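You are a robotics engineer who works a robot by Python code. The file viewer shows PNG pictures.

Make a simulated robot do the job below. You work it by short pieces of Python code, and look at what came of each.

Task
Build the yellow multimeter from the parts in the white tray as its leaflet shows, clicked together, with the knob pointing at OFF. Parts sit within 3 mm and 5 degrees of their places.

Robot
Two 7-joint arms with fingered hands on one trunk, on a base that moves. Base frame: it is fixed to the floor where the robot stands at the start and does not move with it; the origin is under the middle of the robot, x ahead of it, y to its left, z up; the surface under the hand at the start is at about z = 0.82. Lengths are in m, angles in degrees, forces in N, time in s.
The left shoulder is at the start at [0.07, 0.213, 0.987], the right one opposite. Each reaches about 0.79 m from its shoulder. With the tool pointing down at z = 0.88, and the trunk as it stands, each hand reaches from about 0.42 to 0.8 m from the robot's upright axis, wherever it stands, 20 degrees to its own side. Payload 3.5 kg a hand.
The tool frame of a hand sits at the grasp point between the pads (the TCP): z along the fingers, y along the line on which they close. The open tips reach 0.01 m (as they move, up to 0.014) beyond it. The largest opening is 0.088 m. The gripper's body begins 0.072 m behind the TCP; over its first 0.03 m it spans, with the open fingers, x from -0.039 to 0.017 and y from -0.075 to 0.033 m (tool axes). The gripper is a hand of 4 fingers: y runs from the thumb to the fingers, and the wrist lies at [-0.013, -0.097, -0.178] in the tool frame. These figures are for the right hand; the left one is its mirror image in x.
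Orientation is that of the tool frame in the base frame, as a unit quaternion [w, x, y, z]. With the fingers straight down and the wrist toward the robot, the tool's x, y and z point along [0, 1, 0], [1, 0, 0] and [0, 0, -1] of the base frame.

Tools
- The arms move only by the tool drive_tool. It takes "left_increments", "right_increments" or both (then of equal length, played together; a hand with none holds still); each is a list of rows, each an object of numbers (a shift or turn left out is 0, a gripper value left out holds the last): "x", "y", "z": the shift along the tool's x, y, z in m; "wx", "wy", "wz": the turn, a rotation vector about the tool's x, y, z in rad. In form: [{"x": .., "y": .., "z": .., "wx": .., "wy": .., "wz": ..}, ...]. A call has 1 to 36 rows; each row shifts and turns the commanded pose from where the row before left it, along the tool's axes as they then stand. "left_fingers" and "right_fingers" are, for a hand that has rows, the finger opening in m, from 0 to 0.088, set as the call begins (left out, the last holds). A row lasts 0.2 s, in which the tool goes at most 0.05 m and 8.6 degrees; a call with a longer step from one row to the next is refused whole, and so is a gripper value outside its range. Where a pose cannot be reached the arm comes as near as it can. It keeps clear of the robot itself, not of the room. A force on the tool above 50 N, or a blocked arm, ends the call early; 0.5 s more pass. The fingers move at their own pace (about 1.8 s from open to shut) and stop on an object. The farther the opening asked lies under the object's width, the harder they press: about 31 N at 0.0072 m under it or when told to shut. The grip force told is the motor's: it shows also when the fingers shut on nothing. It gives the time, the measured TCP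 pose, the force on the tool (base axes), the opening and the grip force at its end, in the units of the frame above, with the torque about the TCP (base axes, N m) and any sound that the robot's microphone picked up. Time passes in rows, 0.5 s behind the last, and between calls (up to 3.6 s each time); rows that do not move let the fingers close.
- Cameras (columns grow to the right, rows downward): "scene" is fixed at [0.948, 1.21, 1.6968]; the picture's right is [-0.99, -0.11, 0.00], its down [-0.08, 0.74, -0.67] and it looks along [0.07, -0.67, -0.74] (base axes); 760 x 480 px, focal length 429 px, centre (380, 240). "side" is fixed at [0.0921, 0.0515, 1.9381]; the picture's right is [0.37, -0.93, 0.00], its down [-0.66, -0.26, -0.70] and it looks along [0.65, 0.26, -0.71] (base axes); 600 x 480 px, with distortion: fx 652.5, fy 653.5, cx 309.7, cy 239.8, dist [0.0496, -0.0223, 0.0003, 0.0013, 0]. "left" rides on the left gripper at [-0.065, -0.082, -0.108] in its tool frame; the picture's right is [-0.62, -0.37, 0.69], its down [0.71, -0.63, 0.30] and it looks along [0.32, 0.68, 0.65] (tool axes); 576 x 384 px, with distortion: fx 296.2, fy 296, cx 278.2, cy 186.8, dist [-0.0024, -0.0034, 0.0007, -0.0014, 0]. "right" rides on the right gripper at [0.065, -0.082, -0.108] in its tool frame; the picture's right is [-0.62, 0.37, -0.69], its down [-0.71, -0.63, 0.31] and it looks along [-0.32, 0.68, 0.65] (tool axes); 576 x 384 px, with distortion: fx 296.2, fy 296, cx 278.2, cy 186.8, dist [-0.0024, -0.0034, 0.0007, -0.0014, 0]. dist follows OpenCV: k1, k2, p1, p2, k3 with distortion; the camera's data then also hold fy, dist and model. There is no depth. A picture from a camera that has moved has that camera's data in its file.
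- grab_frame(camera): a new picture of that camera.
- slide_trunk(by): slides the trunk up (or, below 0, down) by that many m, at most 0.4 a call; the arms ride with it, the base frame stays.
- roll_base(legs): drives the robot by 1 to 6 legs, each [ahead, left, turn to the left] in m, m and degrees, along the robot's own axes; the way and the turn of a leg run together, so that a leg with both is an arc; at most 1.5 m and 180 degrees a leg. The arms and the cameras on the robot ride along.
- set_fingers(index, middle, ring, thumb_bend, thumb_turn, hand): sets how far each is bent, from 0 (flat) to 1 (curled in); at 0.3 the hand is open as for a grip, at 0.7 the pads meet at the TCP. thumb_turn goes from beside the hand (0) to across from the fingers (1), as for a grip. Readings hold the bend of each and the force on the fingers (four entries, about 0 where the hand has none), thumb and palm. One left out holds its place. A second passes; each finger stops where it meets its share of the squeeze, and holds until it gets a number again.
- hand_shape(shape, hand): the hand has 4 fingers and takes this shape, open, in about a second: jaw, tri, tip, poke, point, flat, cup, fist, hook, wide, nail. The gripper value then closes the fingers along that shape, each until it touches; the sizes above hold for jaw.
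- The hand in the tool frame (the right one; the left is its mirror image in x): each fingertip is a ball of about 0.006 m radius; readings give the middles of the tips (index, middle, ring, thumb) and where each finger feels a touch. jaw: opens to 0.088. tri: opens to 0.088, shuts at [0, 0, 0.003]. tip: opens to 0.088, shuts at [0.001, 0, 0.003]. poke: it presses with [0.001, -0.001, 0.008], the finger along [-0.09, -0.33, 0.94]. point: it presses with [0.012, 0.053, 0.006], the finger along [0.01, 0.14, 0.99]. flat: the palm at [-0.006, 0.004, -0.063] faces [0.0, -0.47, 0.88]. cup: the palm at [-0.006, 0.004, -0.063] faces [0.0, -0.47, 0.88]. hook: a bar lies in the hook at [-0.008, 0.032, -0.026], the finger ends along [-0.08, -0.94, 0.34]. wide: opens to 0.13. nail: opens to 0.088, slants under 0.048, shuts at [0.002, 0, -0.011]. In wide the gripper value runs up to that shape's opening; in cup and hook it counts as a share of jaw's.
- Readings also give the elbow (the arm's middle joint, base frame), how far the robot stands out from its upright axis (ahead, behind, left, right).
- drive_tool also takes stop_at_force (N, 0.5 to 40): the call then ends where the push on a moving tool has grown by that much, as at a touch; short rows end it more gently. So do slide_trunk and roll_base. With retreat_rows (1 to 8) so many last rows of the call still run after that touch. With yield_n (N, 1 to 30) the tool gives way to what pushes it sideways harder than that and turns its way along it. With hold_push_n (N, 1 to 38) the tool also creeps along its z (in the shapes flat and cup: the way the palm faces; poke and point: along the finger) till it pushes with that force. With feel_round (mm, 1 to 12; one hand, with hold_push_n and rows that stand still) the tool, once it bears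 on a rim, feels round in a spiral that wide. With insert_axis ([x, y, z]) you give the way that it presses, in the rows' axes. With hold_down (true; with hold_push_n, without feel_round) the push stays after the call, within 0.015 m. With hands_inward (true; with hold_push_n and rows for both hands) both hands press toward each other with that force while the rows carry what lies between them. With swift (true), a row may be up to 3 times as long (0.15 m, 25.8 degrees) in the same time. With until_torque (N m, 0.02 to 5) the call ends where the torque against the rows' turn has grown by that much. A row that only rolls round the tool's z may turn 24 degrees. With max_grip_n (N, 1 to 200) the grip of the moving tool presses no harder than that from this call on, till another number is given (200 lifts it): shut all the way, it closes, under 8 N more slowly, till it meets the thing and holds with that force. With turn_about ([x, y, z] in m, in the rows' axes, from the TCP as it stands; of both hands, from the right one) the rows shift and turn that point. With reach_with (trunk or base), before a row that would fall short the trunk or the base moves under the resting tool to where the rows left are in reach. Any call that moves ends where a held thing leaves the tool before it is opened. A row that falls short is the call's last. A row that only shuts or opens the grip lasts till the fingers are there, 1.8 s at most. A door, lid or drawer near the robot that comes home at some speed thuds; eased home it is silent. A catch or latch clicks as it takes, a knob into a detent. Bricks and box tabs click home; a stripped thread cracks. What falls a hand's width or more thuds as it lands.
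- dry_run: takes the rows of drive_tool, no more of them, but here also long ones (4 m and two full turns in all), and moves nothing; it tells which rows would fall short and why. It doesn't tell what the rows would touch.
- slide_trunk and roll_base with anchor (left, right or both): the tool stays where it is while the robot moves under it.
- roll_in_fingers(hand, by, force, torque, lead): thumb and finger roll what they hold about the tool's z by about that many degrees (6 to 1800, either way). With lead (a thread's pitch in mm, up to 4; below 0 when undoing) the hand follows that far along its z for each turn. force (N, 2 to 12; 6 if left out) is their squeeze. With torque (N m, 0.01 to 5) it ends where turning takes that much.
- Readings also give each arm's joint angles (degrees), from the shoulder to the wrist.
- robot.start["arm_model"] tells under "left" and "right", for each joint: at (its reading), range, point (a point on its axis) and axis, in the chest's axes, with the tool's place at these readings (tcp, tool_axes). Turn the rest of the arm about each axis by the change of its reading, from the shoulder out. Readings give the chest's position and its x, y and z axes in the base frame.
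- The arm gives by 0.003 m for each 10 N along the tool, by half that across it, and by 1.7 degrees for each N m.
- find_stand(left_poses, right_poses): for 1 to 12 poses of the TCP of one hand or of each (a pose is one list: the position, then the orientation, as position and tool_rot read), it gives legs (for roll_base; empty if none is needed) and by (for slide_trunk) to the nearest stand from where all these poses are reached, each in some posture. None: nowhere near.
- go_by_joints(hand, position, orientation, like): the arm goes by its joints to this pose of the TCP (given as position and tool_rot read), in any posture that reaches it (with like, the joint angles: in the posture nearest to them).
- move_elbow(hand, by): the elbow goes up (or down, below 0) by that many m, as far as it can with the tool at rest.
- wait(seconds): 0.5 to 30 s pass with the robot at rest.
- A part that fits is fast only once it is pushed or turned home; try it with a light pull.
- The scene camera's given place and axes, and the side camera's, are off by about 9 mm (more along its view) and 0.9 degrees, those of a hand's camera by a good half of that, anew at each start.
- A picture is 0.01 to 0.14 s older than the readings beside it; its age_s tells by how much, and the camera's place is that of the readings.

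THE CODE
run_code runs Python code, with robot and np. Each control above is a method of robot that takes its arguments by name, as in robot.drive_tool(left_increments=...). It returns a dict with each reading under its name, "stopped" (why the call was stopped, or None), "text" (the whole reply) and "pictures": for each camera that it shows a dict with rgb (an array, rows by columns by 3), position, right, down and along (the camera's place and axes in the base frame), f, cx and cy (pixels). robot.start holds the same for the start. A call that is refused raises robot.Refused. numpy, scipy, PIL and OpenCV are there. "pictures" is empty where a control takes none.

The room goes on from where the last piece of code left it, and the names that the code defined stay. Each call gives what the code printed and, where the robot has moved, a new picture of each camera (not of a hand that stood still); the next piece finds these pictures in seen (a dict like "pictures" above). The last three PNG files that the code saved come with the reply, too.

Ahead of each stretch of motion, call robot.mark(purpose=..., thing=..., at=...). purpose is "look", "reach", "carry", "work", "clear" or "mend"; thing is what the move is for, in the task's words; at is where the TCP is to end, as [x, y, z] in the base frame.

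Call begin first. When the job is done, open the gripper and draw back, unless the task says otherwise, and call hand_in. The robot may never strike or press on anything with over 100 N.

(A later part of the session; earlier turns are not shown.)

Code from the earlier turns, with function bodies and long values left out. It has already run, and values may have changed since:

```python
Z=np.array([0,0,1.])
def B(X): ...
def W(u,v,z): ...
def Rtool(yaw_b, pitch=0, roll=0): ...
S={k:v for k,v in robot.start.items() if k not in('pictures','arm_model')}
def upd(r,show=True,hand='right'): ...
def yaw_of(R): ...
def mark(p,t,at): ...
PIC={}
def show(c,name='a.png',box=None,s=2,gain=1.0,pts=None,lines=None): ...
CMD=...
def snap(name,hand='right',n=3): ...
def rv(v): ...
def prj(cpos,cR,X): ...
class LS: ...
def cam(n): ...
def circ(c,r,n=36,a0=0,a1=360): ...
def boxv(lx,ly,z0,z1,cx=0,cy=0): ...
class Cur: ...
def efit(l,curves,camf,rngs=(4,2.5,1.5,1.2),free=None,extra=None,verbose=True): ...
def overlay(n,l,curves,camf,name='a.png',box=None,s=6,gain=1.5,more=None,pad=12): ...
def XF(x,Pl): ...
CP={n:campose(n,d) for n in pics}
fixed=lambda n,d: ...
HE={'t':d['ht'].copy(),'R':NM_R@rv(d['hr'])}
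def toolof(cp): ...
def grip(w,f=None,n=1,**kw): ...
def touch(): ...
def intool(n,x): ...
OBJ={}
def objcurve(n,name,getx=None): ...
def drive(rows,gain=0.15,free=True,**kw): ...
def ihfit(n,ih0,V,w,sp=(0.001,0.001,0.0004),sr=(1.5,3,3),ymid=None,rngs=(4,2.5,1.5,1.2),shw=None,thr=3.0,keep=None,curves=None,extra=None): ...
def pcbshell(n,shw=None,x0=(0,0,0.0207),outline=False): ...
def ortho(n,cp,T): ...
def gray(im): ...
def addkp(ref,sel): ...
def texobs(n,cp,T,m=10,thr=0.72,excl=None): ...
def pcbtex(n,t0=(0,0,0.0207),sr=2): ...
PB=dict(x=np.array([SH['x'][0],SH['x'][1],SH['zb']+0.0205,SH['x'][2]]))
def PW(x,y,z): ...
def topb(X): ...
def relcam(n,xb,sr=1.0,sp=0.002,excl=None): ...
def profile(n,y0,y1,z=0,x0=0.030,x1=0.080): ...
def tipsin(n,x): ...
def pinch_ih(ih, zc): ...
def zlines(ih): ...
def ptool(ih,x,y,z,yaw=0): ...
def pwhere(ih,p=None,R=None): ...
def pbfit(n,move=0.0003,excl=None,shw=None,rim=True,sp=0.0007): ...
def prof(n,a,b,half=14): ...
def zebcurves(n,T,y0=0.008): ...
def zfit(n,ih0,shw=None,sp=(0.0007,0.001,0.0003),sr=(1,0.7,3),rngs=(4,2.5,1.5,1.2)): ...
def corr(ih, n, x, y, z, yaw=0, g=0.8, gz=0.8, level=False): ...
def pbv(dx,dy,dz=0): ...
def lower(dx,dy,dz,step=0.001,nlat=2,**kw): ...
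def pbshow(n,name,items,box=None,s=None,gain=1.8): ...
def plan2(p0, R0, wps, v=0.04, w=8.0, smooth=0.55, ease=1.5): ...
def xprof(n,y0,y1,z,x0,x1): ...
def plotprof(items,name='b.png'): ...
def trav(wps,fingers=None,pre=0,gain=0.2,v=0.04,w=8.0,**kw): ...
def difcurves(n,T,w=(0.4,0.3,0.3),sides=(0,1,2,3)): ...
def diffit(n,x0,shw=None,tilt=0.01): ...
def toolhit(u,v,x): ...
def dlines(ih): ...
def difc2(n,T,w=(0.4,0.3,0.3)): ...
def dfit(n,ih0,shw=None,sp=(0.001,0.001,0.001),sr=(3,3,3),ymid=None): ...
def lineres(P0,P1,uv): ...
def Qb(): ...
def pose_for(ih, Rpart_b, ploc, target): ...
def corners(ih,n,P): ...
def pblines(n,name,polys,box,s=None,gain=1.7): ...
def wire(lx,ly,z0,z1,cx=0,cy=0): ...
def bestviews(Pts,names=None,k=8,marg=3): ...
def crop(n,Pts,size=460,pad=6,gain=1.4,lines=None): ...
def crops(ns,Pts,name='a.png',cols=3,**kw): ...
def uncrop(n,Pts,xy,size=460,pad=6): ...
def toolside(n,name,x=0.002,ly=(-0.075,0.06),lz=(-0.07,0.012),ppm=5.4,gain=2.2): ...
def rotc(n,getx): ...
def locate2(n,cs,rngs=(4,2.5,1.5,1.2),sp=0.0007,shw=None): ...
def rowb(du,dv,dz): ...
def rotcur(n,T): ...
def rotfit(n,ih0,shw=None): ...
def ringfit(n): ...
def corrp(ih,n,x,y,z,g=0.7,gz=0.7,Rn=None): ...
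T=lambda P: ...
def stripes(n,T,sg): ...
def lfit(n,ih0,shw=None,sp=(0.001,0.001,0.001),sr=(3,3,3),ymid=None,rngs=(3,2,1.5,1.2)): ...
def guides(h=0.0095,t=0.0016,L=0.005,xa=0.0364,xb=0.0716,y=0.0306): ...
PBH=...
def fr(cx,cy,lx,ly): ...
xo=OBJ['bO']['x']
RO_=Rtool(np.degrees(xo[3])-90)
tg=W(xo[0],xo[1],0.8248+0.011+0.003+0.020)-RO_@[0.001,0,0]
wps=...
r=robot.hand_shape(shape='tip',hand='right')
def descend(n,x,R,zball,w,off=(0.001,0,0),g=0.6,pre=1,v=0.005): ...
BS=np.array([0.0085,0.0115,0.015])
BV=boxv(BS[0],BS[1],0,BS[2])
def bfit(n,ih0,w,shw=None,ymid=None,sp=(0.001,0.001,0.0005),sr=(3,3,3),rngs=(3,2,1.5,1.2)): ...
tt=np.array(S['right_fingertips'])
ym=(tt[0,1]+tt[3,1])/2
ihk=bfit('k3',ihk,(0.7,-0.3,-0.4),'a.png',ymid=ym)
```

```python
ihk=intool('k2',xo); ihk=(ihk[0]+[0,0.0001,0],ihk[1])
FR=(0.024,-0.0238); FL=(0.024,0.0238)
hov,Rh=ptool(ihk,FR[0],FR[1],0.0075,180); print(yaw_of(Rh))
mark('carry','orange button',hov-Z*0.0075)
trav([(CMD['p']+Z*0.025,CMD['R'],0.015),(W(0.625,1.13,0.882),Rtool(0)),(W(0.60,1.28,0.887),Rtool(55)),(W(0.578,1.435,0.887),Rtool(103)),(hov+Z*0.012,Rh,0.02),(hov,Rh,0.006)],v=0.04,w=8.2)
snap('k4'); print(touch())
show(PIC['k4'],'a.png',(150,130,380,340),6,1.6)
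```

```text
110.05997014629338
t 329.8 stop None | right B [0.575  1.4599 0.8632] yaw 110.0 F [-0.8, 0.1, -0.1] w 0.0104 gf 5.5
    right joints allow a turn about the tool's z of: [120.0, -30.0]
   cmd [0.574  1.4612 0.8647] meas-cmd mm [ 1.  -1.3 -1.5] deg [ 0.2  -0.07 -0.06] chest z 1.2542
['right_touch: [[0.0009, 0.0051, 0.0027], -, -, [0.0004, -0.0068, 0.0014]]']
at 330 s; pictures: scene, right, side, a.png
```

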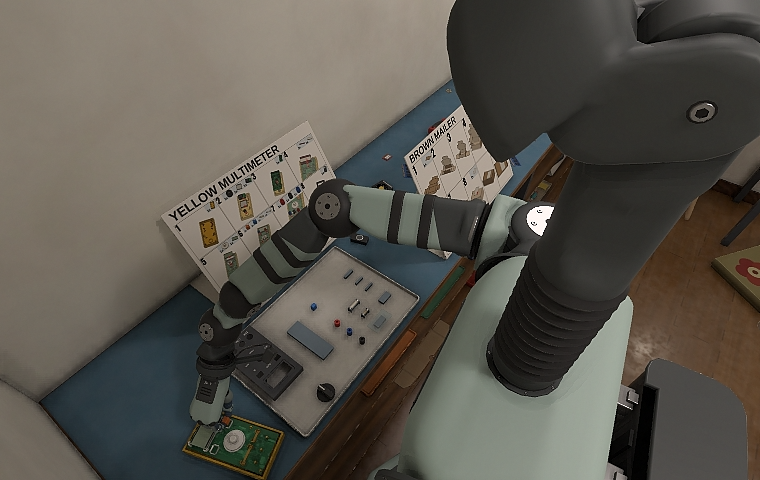

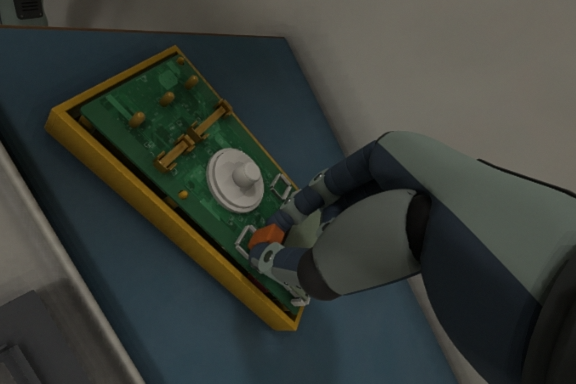

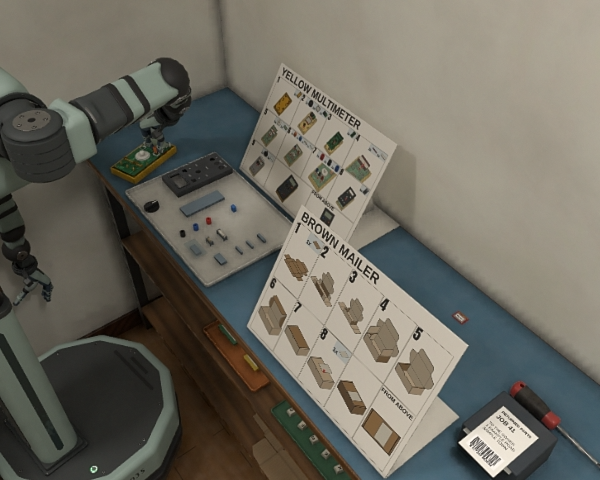

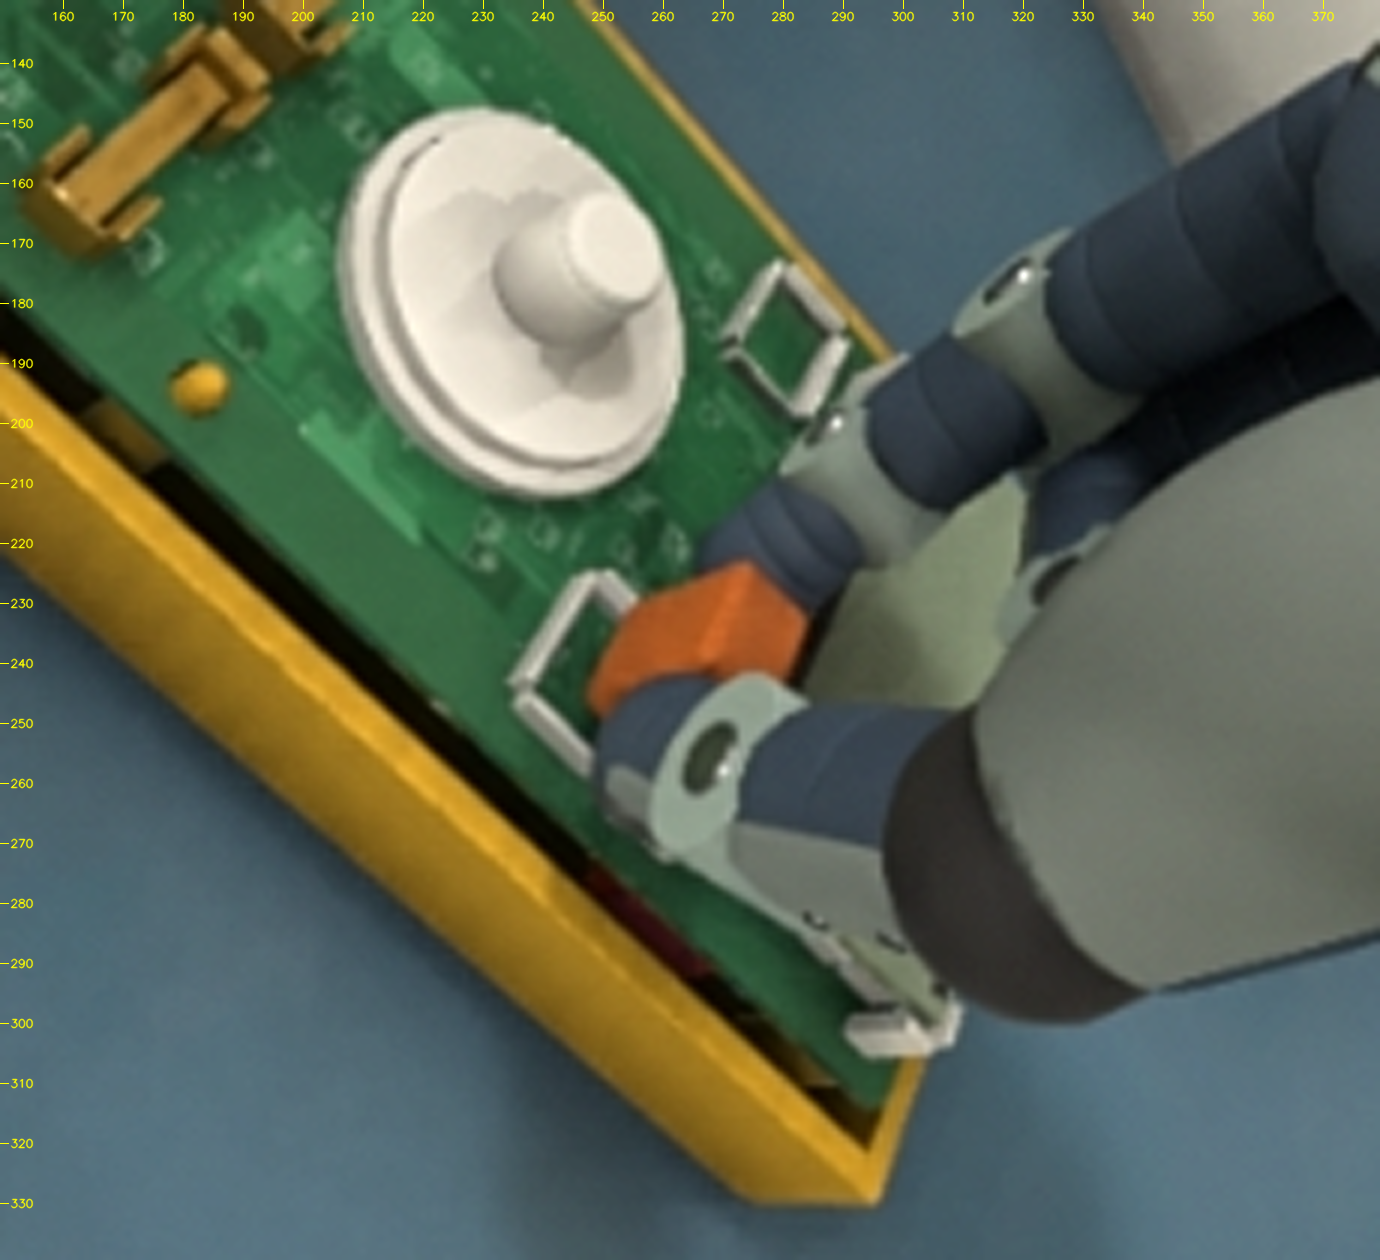

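```python
EX=lambda x,y:np.hypot(x+0.0028,y)<0.027 or x>0.033
pbfit('k4',excl=EX,move=0.0005); PBH['k4']=PB['x'].copy()
def bfit(n,ih0,w,shw=None,ymid=None,sp=(0.001,0.001,0.0004),sr=(3,3,3),rngs=(2.5,1.5,1.2),more=None):
    kp=lambda uv:(uv[:,1]<240)|((uv[:,0]<250)&(uv[:,1]<245))
    ih=ihfit(n,ih0,None,None,sp=sp,sr=sr,rngs=rngs,curves=lambda n,T:[Cur(n,lambda d:T(d,BV),w,hull=True,thr=4,keep=kp,mask=None,step=1.5)],extra=(lambda d,T:[(T(d,[[0,0,0.011]])[0,1]-ymid)/0.0003]) if ymid is not None else None)
    if shw:
        T=lambda P:prj(HE['t'],HE['R'],np.asarray(P)@ih[1].T+ih[0])
        show(PIC[n],shw,(225,195,305,275),11,1.7,lines=[T(w_) for w_ in wire(BS[0],BS[1],0,BS[2])]+[(prj(*cam(n),XF(PB['x'],m)),(255,0,255)) for m in (more or [])])
    return ih
def frw(c): return [np.c_[fr(c[0],c[1],lx,ly),np.full(5,0.0028)] for lx,ly in ((0.011,0.014),(0.0134,0.0164))]
ihk2=bfit('k4',ihk,(0.8,-0.5,-0.3),'a.png',ymid=-0.0009,more=frw(FR)); pwhere(ihk2,*toolof(CP['k4']))
pblines('k4','b.png',[circ([-0.003,0,z],r,60) for r,z in [(0.0169,0.0055),(0.006,0.0055),(0.005,0.0165),(0.0193,0.003)]],(195,135,300,225),s=9,gain=1.2)
```

```text
board [0.5426 1.474  0.8436 0.3489] moved [-0.11 -0.18 -0.    0.03] n 50 med 0.16 cam [0.29 0.43 0.18] sd [0.41 0.41 0.15]
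  fit k4 n 34 med|e| 0.12 rms 0.15
   in hand [ 0.66 -1.21 13.18] [3.04 0.36 0.28] sd [0.16 0.3  0.26] [1.37 0.79 1.19]
   part on board mm [ 25.33 -25.49   6.89] rpy [  2.91  -0.38 179.61]
at 330 s; pictures: a.png, b.png
```

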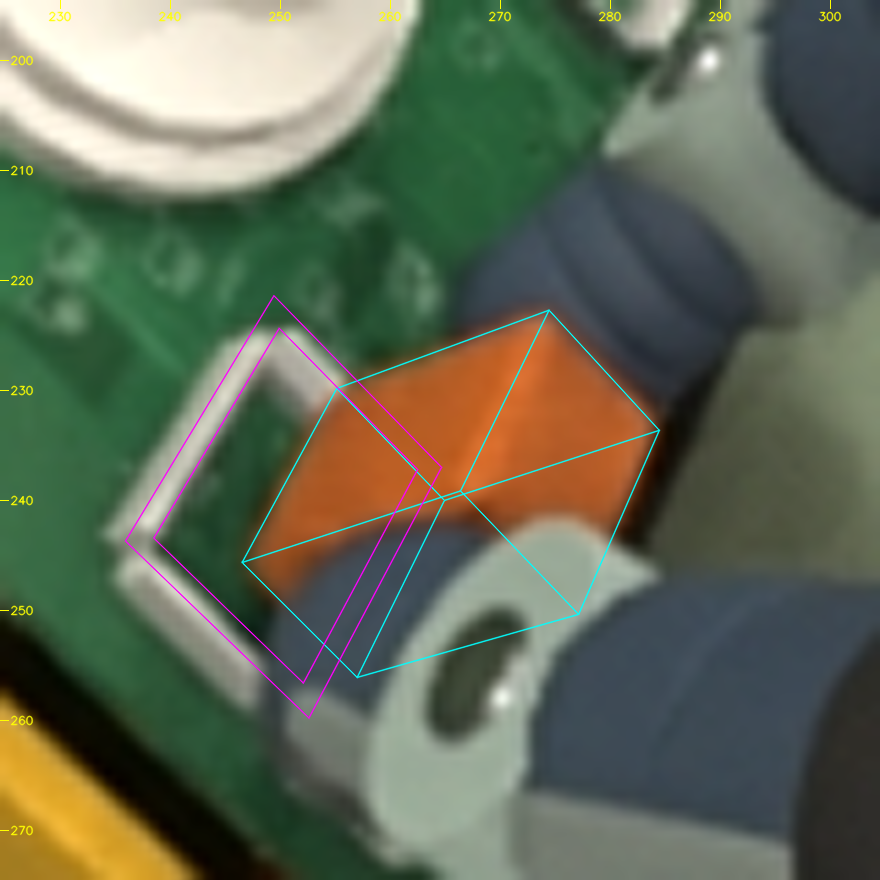

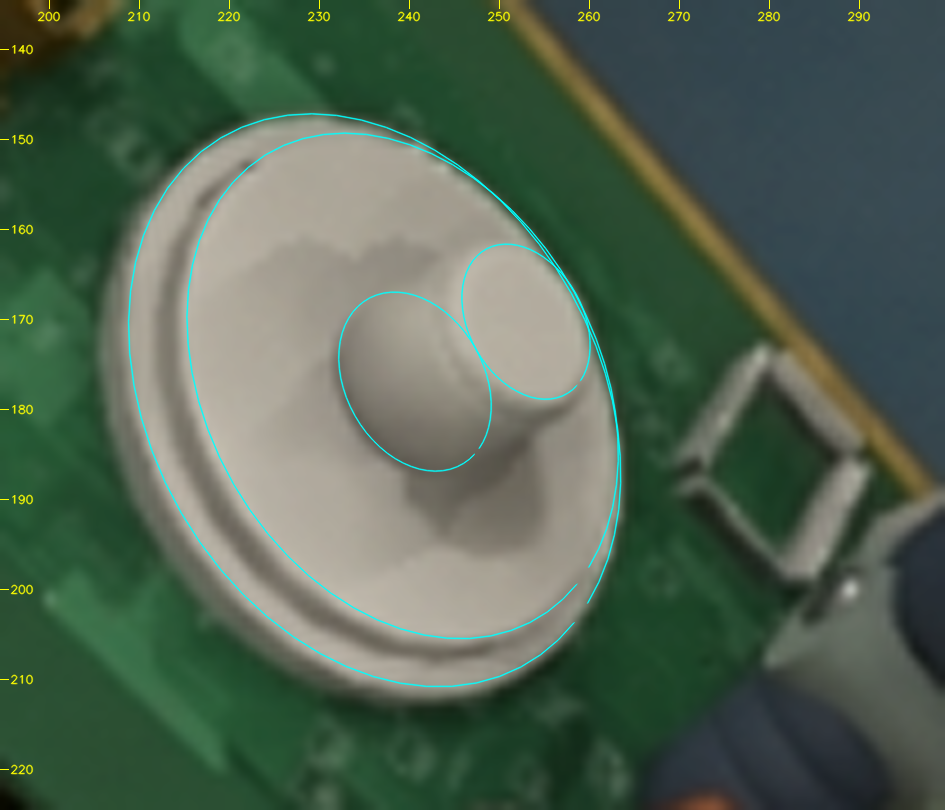

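```python
def settle(ih,n,x,y,zmid,zend,yaw,g=0.6,F=2.0,level=False):
    pc,Rc=corr(ih,n,x,y,zmid,yaw,g=g,gz=0.7,level=level)
    return trav([(pc,Rc,0.0016),(pc-Z*(zmid-zend),Rc,0.001)],w=1.2,stop_at_force=F,free=False)
settle(ihk2,'k4',0.0241,-0.0238,0.004,-0.0015,180)
snap('k5'); pbfit('k5',excl=EX); print(touch())
def frw(c): return [np.c_[fr(c[0],c[1],lx,ly),np.full(5,0.002)] for lx,ly in ((0.011,0.014),(0.0134,0.0164))]
ihk3=bfit('k5',ihk2,(0.8,-0.5,-0.3),'a.png',ymid=-0.0009,more=frw(FR)); pwhere(ihk3,*toolof(CP['k5']))
```

```text
seen-cmd [ 1.1 -0.8 -0.7]
t 332.2 stop stopped in row 10 (right hand): the force on the tool changed by as much as was asked; the commanded pose now lies on the row's line, as far along as the tool got | right B [0.5741 1.462  0.8566] yaw 110.6 F [-0.5, -0.8, 0.2] w 0.0088 gf 4.9
    right joints allow a turn about the tool's z of: [120.0, -30.0] | heard: snap | stopped in row 10 (right hand): the force on the tool changed by as much as was asked; the commanded pose now lies on the row's line, as far along as the tool got
   cmd [0.5729 1.4618 0.8566] meas-cmd mm [1.2 0.3 0. ] deg [ 0.05 -0.11  0.15] chest z 1.2542
   board [0.5426 1.4742 0.8436 0.35  ] moved [ 0.    0.2  -0.    0.06] n 50 med 0.17 cam [ 0.05 -1.04  0.97] sd [0.28 0.29 0.15]
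['right_touch: [[0.0017, 0.0045, 0.003], -, -, [0.0001, -0.0076, 0.0024]]']
  fit k5 n 34 med|e| 0.19 rms 0.23
   in hand [ 1.47 -2.11 13.2 ] [3.47 3.61 1.02] sd [0.16 0.29 0.26] [1.43 0.95 1.21]
   part on board mm [ 23.6  -25.68   1.08] rpy [  6.44  -4.   178.9 ]
at 332 s; pictures: scene, right, side, a.png
```

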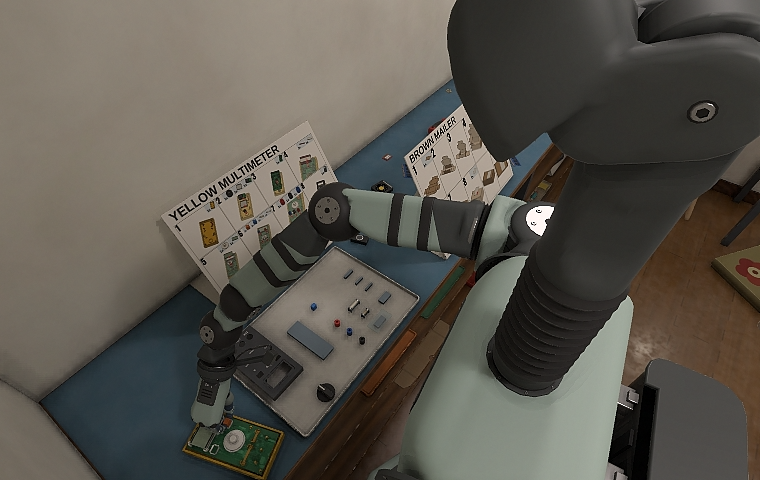

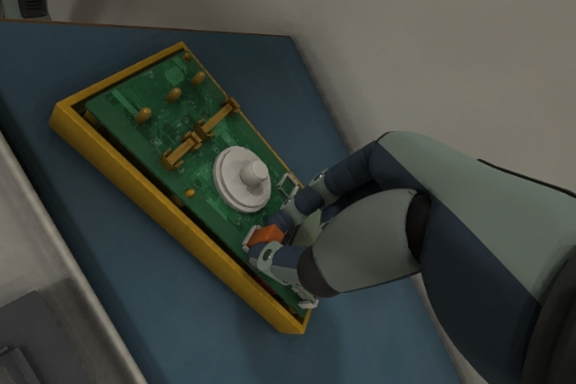

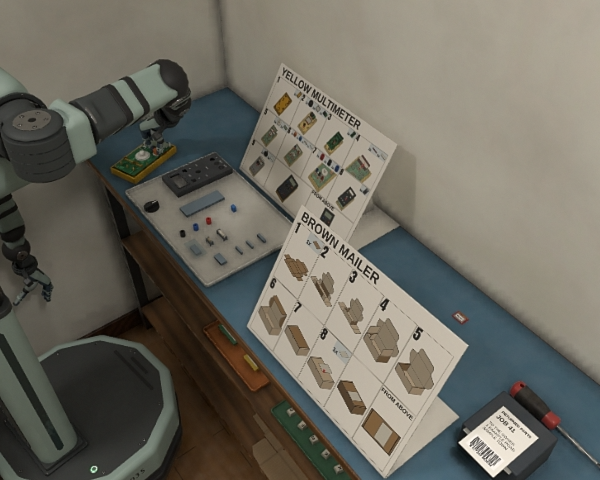

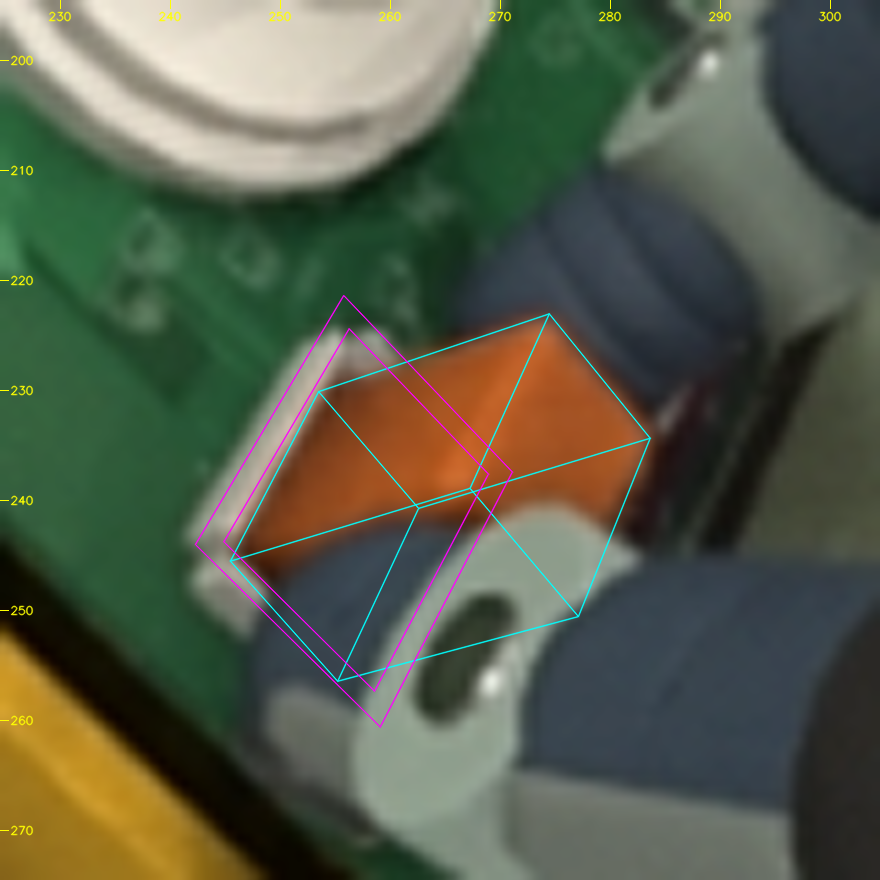

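```python
mark('clear','orange button',CMD['p']+Z*0.02)
grip(0.021,n=1)
snap('k6'); pbfit('k6',excl=EX)
pblines('k6','a.png',wire(BS[0],BS[1],0,BS[2],0.024,-0.0238),(225,195,305,275),s=11)
def onboard(n,V,w,c,keep=None,sp=(0.001,0.001,0.001),sr=(4,4,4),rngs=(3,2,1.5,1.2),mask=True,shw=None):
    l=LS(); l.add('t',c,sp); l.add('r',[0,0,0],np.radians(sr)); x=PB['x']
    cs=[Cur(k,lambda d:XF(x,V@rv(d['r']).T+d['t']),w,hull=True,thr=4,keep=keep,mask=mask,step=1.5) for k in ([n] if isinstance(n,str) else n)]
    d=efit(l,cs,fixed,rngs=rngs); print('   on board',(d['t']*1e3).round(2),np.degrees(d['r']).round(1),'sd',(l.sd['t']*1e3).round(2),np.degrees(l.sd['r']).round(1))
    if shw: overlay(cs[0].pic,l,cs,fixed,shw,None,None,1.7)
    return d
onboard('k6',BV,(0.8,-0.5,-0.3),[0.024,-0.0238,0],keep=lambda uv:uv[:,1]<247,mask=None)
```

```text
t 333.7 stop None | right B [0.5727 1.4624 0.8579] yaw 110.6 F [-0.2, -0.7, 0.1] w 0.0202 gf 0.1
    right joints allow a turn about the tool's z of: [120.0, -30.0]
   cmd [0.5729 1.4618 0.8566] meas-cmd mm [-0.2  0.6  1.3] deg [ 0.05 -0.11  0.15] chest z 1.2542
   tips [[0.0003, 0.0169, 0.0029], [-0.0067, -0.0025, -0.0415], [-0.0214, -0.0066, -0.0467], [-0.0003, -0.017, 0.0033]] ff [0.0, 0.0, 0.1, 0.0, 0.1, 0.0]
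   board [0.5425 1.4744 0.8436 0.3504] moved [-0.12  0.11 -0.    0.02] n 51 med 0.18 cam [ 0.73 -0.51  0.7 ] sd [0.28 0.29 0.15]
  fit k6 n 37 med|e| 0.18 rms 0.21
   on board [ 24.5  -24.23  -0.29] [-4.7  1.6 -3.8] sd [0.33 0.56 0.68] [1.8 0.8 1.1]
at 334 s; pictures: scene, right, side, a.png
```

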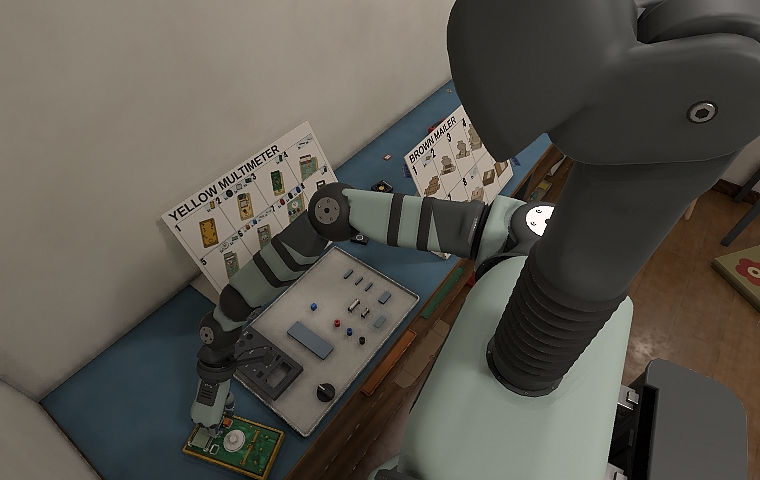

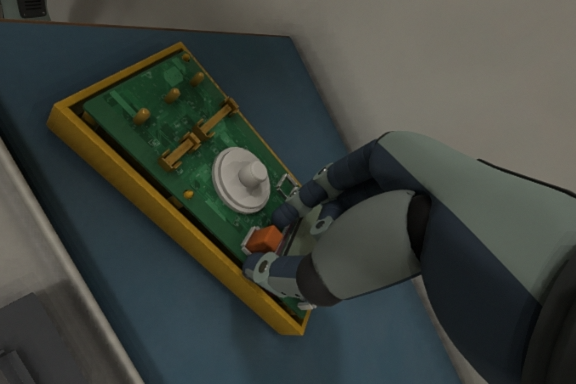

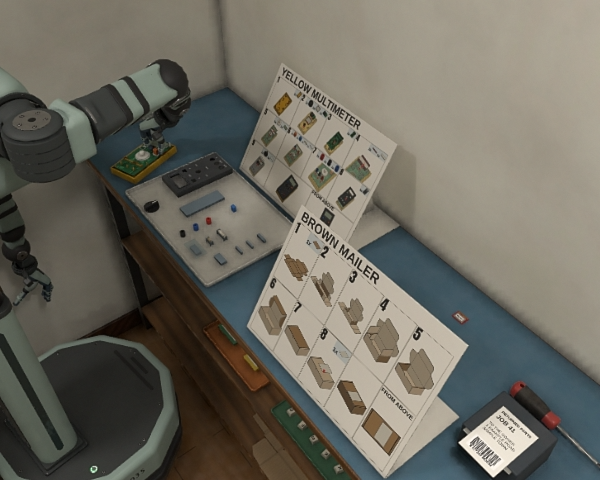

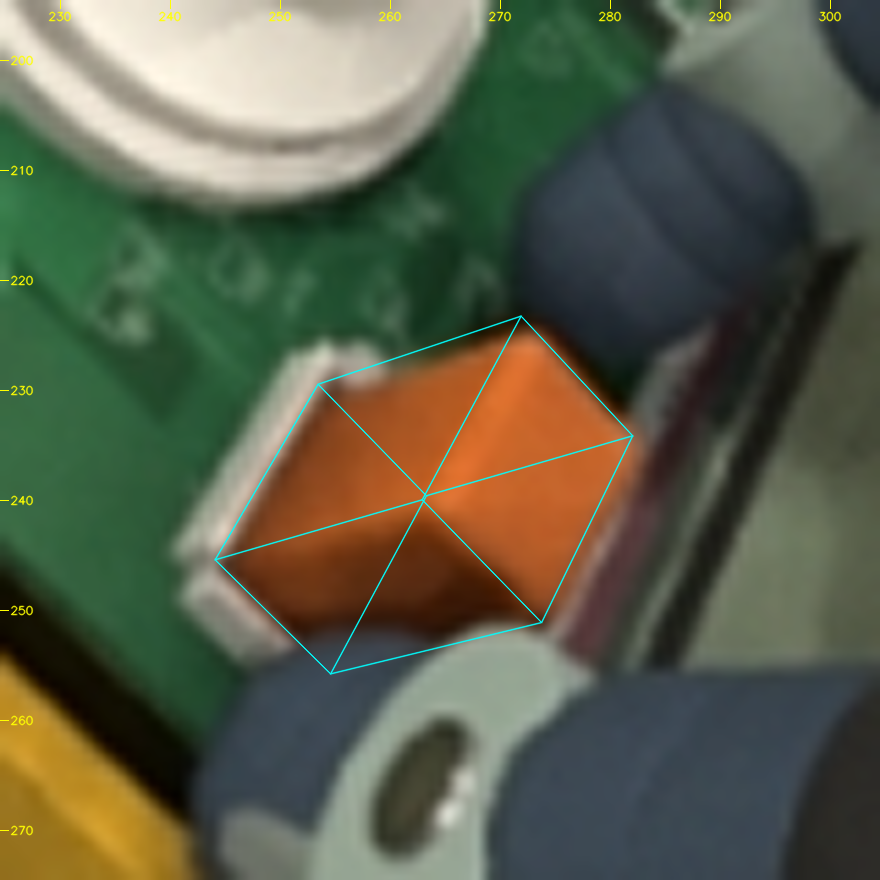

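```python
xb=OBJ['bB']['x']; RB_=Rtool(np.degrees(xb[3])+90); tg=W(xb[0],xb[1],0.8248+0.0113+0.0027+0.0005)-RB_@[0.001,0,0]
mark('reach','blue button',tg)
trav([(CMD['p']+Z*0.024,CMD['R'],0.014),(W(0.582,1.42,0.885),Rtool(107)),(W(0.624,1.19,0.875),RB_),(tg+Z*0.018,RB_,0.02),(tg,RB_,0.006)],v=0.042,fingers=0.024)
snap('k7'); locate2('k7',[objcurve('k7','bB')],shw='a.png'); tipsin('k7',xb)
```

```text
t 337.6 stop None | right B [0.6284 1.1643 0.8399] yaw 91.6 F [-0.6, 0.0, 0.1] w 0.0231 gf 0.1
    right joints allow a turn about the tool's z of: [310.0, -140.0]
   cmd [0.6281 1.1632 0.8393] meas-cmd mm [0.3 1.  0.6] deg [-0.06  0.22 -0.  ] chest z 1.2526
  fit k7 n 25 med|e| 0.26 rms 0.23
   located k7 [-0.19 -1.01  0.14] sd [0.36 0.18 0.41] tool [0.6274 1.1635 0.84  ]
   tips in part: index [-0.5 17.6 12. ] thumb [  0.7 -17.9  12.4] []
at 338 s; pictures: scene, right, side, a.png
```

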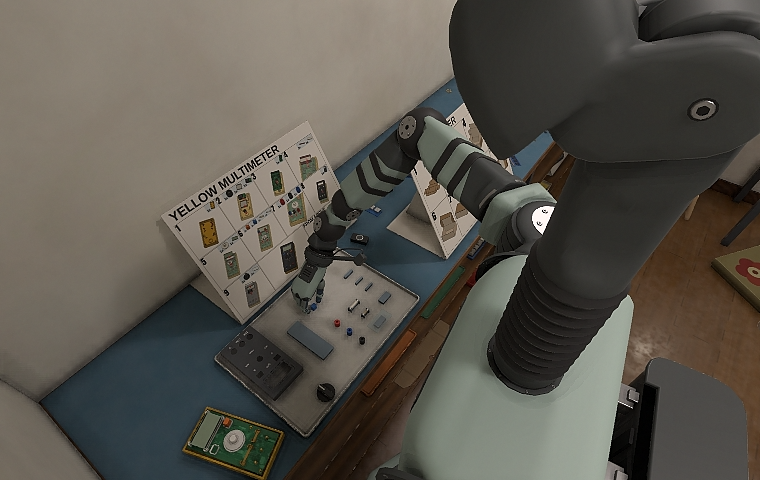

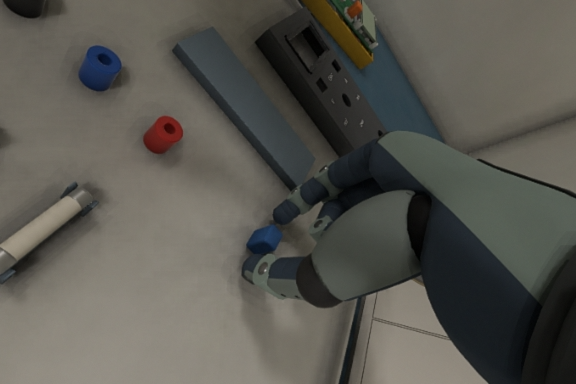

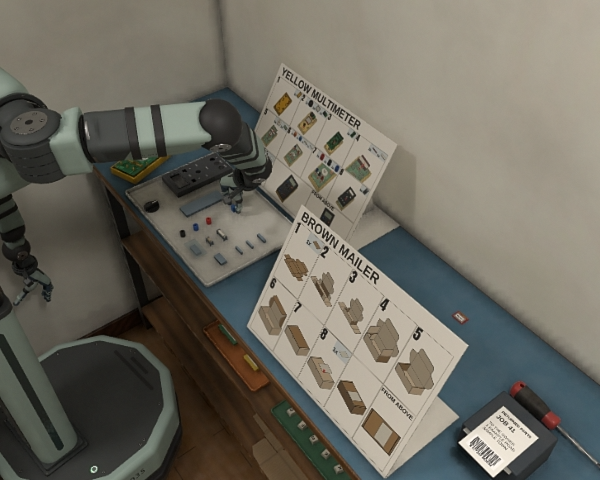

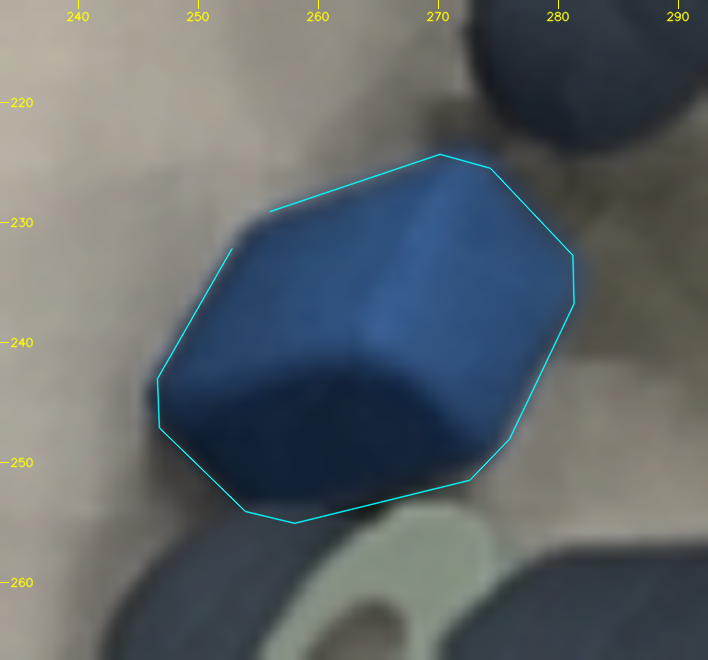

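```python
r=drive([rowb(0.0002,0,-0.0005)]*2+[{}]*3,right_fingers=0.0,max_grip_n=5,gain=0,free=False); print(touch(),S['right_fingertips'])
ihb=intool('k7',xb); ihb=(ihb[0]+[0.0002,0,-0.001],ihb[1]); print(ihb[0]*1e3)
assert S['right_grip_width']>0.006 and S['right_gripper_force']>2
hov,Rh=ptool(ihb,0.0244,FL[1],0.0075,0); print(yaw_of(Rh))
mark('carry','blue button',hov-Z*0.0075)
trav([(CMD['p']+Z*0.028,CMD['R'],0.015),(W(0.62,1.22,0.886),Rtool(95)),(W(0.563,1.48,0.888),Rtool(108)),(hov+Z*0.012,Rh,0.02),(hov,Rh,0.006)],v=0.042)
snap('k8'); print(touch()); pbfit('k8',excl=EX); PBH['k8']=PB['x'].copy()
tt=np.array(S['right_fingertips']); ym=(tt[0,1]+tt[3,1])/2; print(ym)
ihb2=bfit('k8',ihb,(-0.2,-0.3,0.9),'a.png',ymid=ym,more=frw((0.0244,FL[1]))); pwhere(ihb2,*toolof(CP['k8']))
```

```text
t 339.6 stop None | right B [0.6286 1.1645 0.8386] yaw 91.6 F [0.2, 0.4, -0.4] w 0.0088 gf 4.7
    right joints allow a turn about the tool's z of: [310.0, -140.0]
   cmd [0.6286 1.1634 0.8384] meas-cmd mm [0.  1.1 0.2] deg [-0.05  0.18 -0.  ] chest z 1.2526
['right_touch: [[-0.0003, 0.0072, 0.0032], -, -, [-0.0006, -0.0049, 0.0024]]'] [[-0.0002, 0.0111, 0.0029], [-0.0075, -0.0021, -0.0471], [-0.021, -0.0045, -0.0531], [0.0002, -0.0094, 0.0026]]
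[ 0.4708 -0.2562 14.1243]
110.04039059076112
t 343.4 stop None | right B [0.5583 1.5041 0.8648] yaw 110.0 F [0.4, 0.6, -1.1] w 0.0088 gf 5.2
    right joints allow a turn about the tool's z of: [100.0, -20.0]
   cmd [0.5576 1.5055 0.8652] meas-cmd mm [ 0.7 -1.4 -0.4] deg [-0.15 -0.18 -0.05] chest z 1.253
['right_touch: [[0.0, 0.0067, 0.0035], -, -, [-0.0006, -0.0046, 0.0036]]']
   board [0.5424 1.4744 0.8436 0.3508] moved [-0.05  0.   -0.    0.02] n 71 med 0.17 cam [0.39 0.22 1.22] sd [0.28 0.28 0.07]
0.0008500000000000001
  fit k8 n 23 med|e| 0.14 rms 0.28
   in hand [-0.68  0.9  14.15] [-0.76 -3.75 -0.06] sd [0.17 0.33 0.29] [1.7  0.82 1.49]
   part on board mm [25.68 24.25  8.45] rpy [ 0.68 -3.73 -0.05]
at 343 s; pictures: scene, right, side, a.png
```

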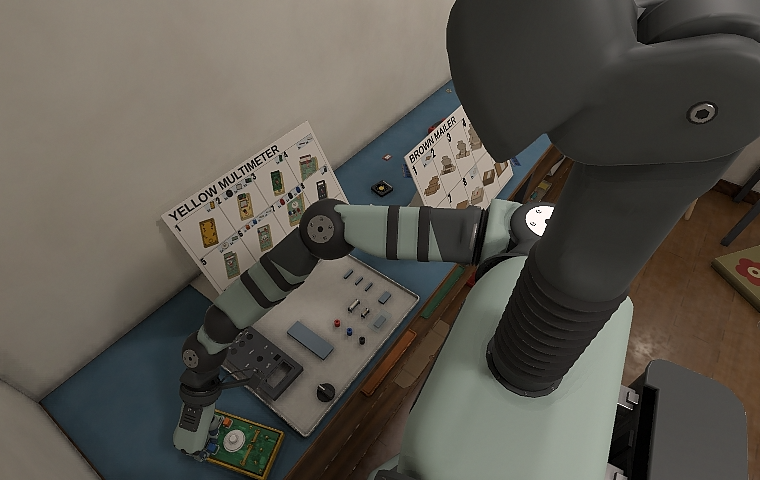

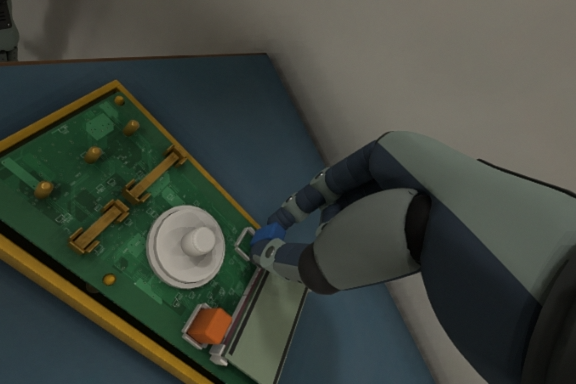

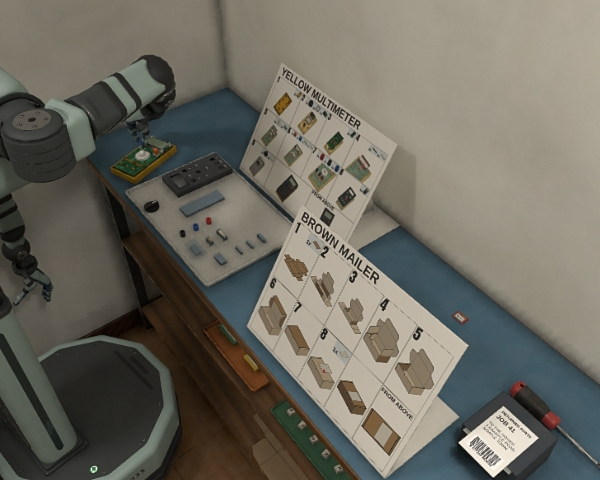

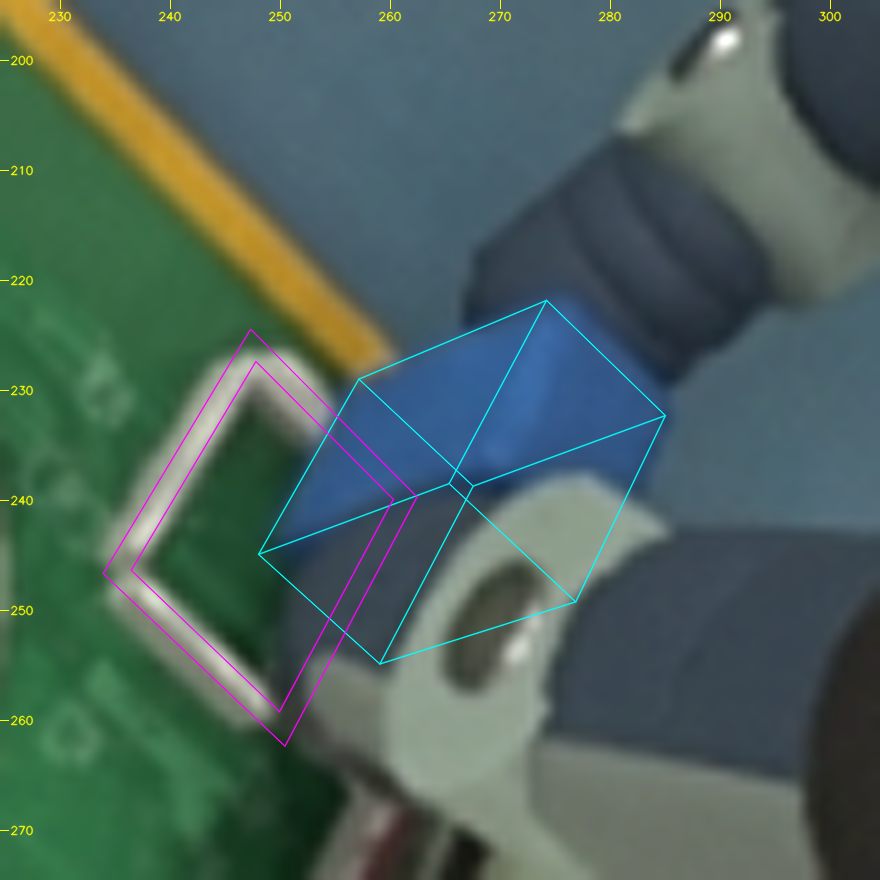

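```python
ihb3=(np.array([0.0001,0.00085,0.0139]),ihb[1]); pwhere(ihb3,*toolof(CP['k8']))
pblines('k8','b.png',wire(BS[0],BS[1],0,BS[2],0.0244,-0.0238)+frw((0.0244,-0.0238)),(170,290,250,365),s=11)
settle(ihb3,'k8',0.0244,0.0238,0.0045,-0.0015,0,g=0.8)
snap('k9'); pbfit('k9',excl=EX); print(touch()); pwhere(ihb3,*toolof(CP['k9']))
pblines('k9','a.png',wire(BS[0],BS[1],0,BS[2],0.0244,0.0238),(225,195,305,275),s=11)
```

```text
part on board mm [24.91 24.21  8.7 ] rpy [-0.08  0.02 -0.09]
   seen-cmd [ 0.2 -0.3  1.1]
t 345.9 stop stopped in row 10 (right hand): the force on the tool changed by as much as was asked; the commanded pose now lies on the row's line, as far along as the tool got | right B [0.5572 1.5051 0.8566] yaw 110.0 F [-1.4, 0.2, -0.1] w 0.0087 gf 5.1
    right joints allow a turn about the tool's z of: [100.0, -20.0] | heard: snap | stopped in row 10 (right hand): the force on the tool changed by as much as was asked; the commanded pose now lies on the row's line, as far along as the tool got
   cmd [0.5575 1.5046 0.8566] meas-cmd mm [-0.3  0.4  0. ] deg [-0.12 -0.14 -0.13] chest z 1.253
   board [0.5424 1.4744 0.8436 0.351 ] moved [-0.05  0.04 -0.    0.01] n 60 med 0.16 cam [0.43 0.01 0.61] sd [0.28 0.28 0.08]
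['right_touch: [[-0.0002, 0.0071, 0.0036], -, -, [0.0005, -0.0044, 0.0027]]']
   part on board mm [24.69 23.67  0.83] rpy [-0.07  0.01 -0.06]
at 346 s; pictures: scene, right, side, b.png, a.png
```

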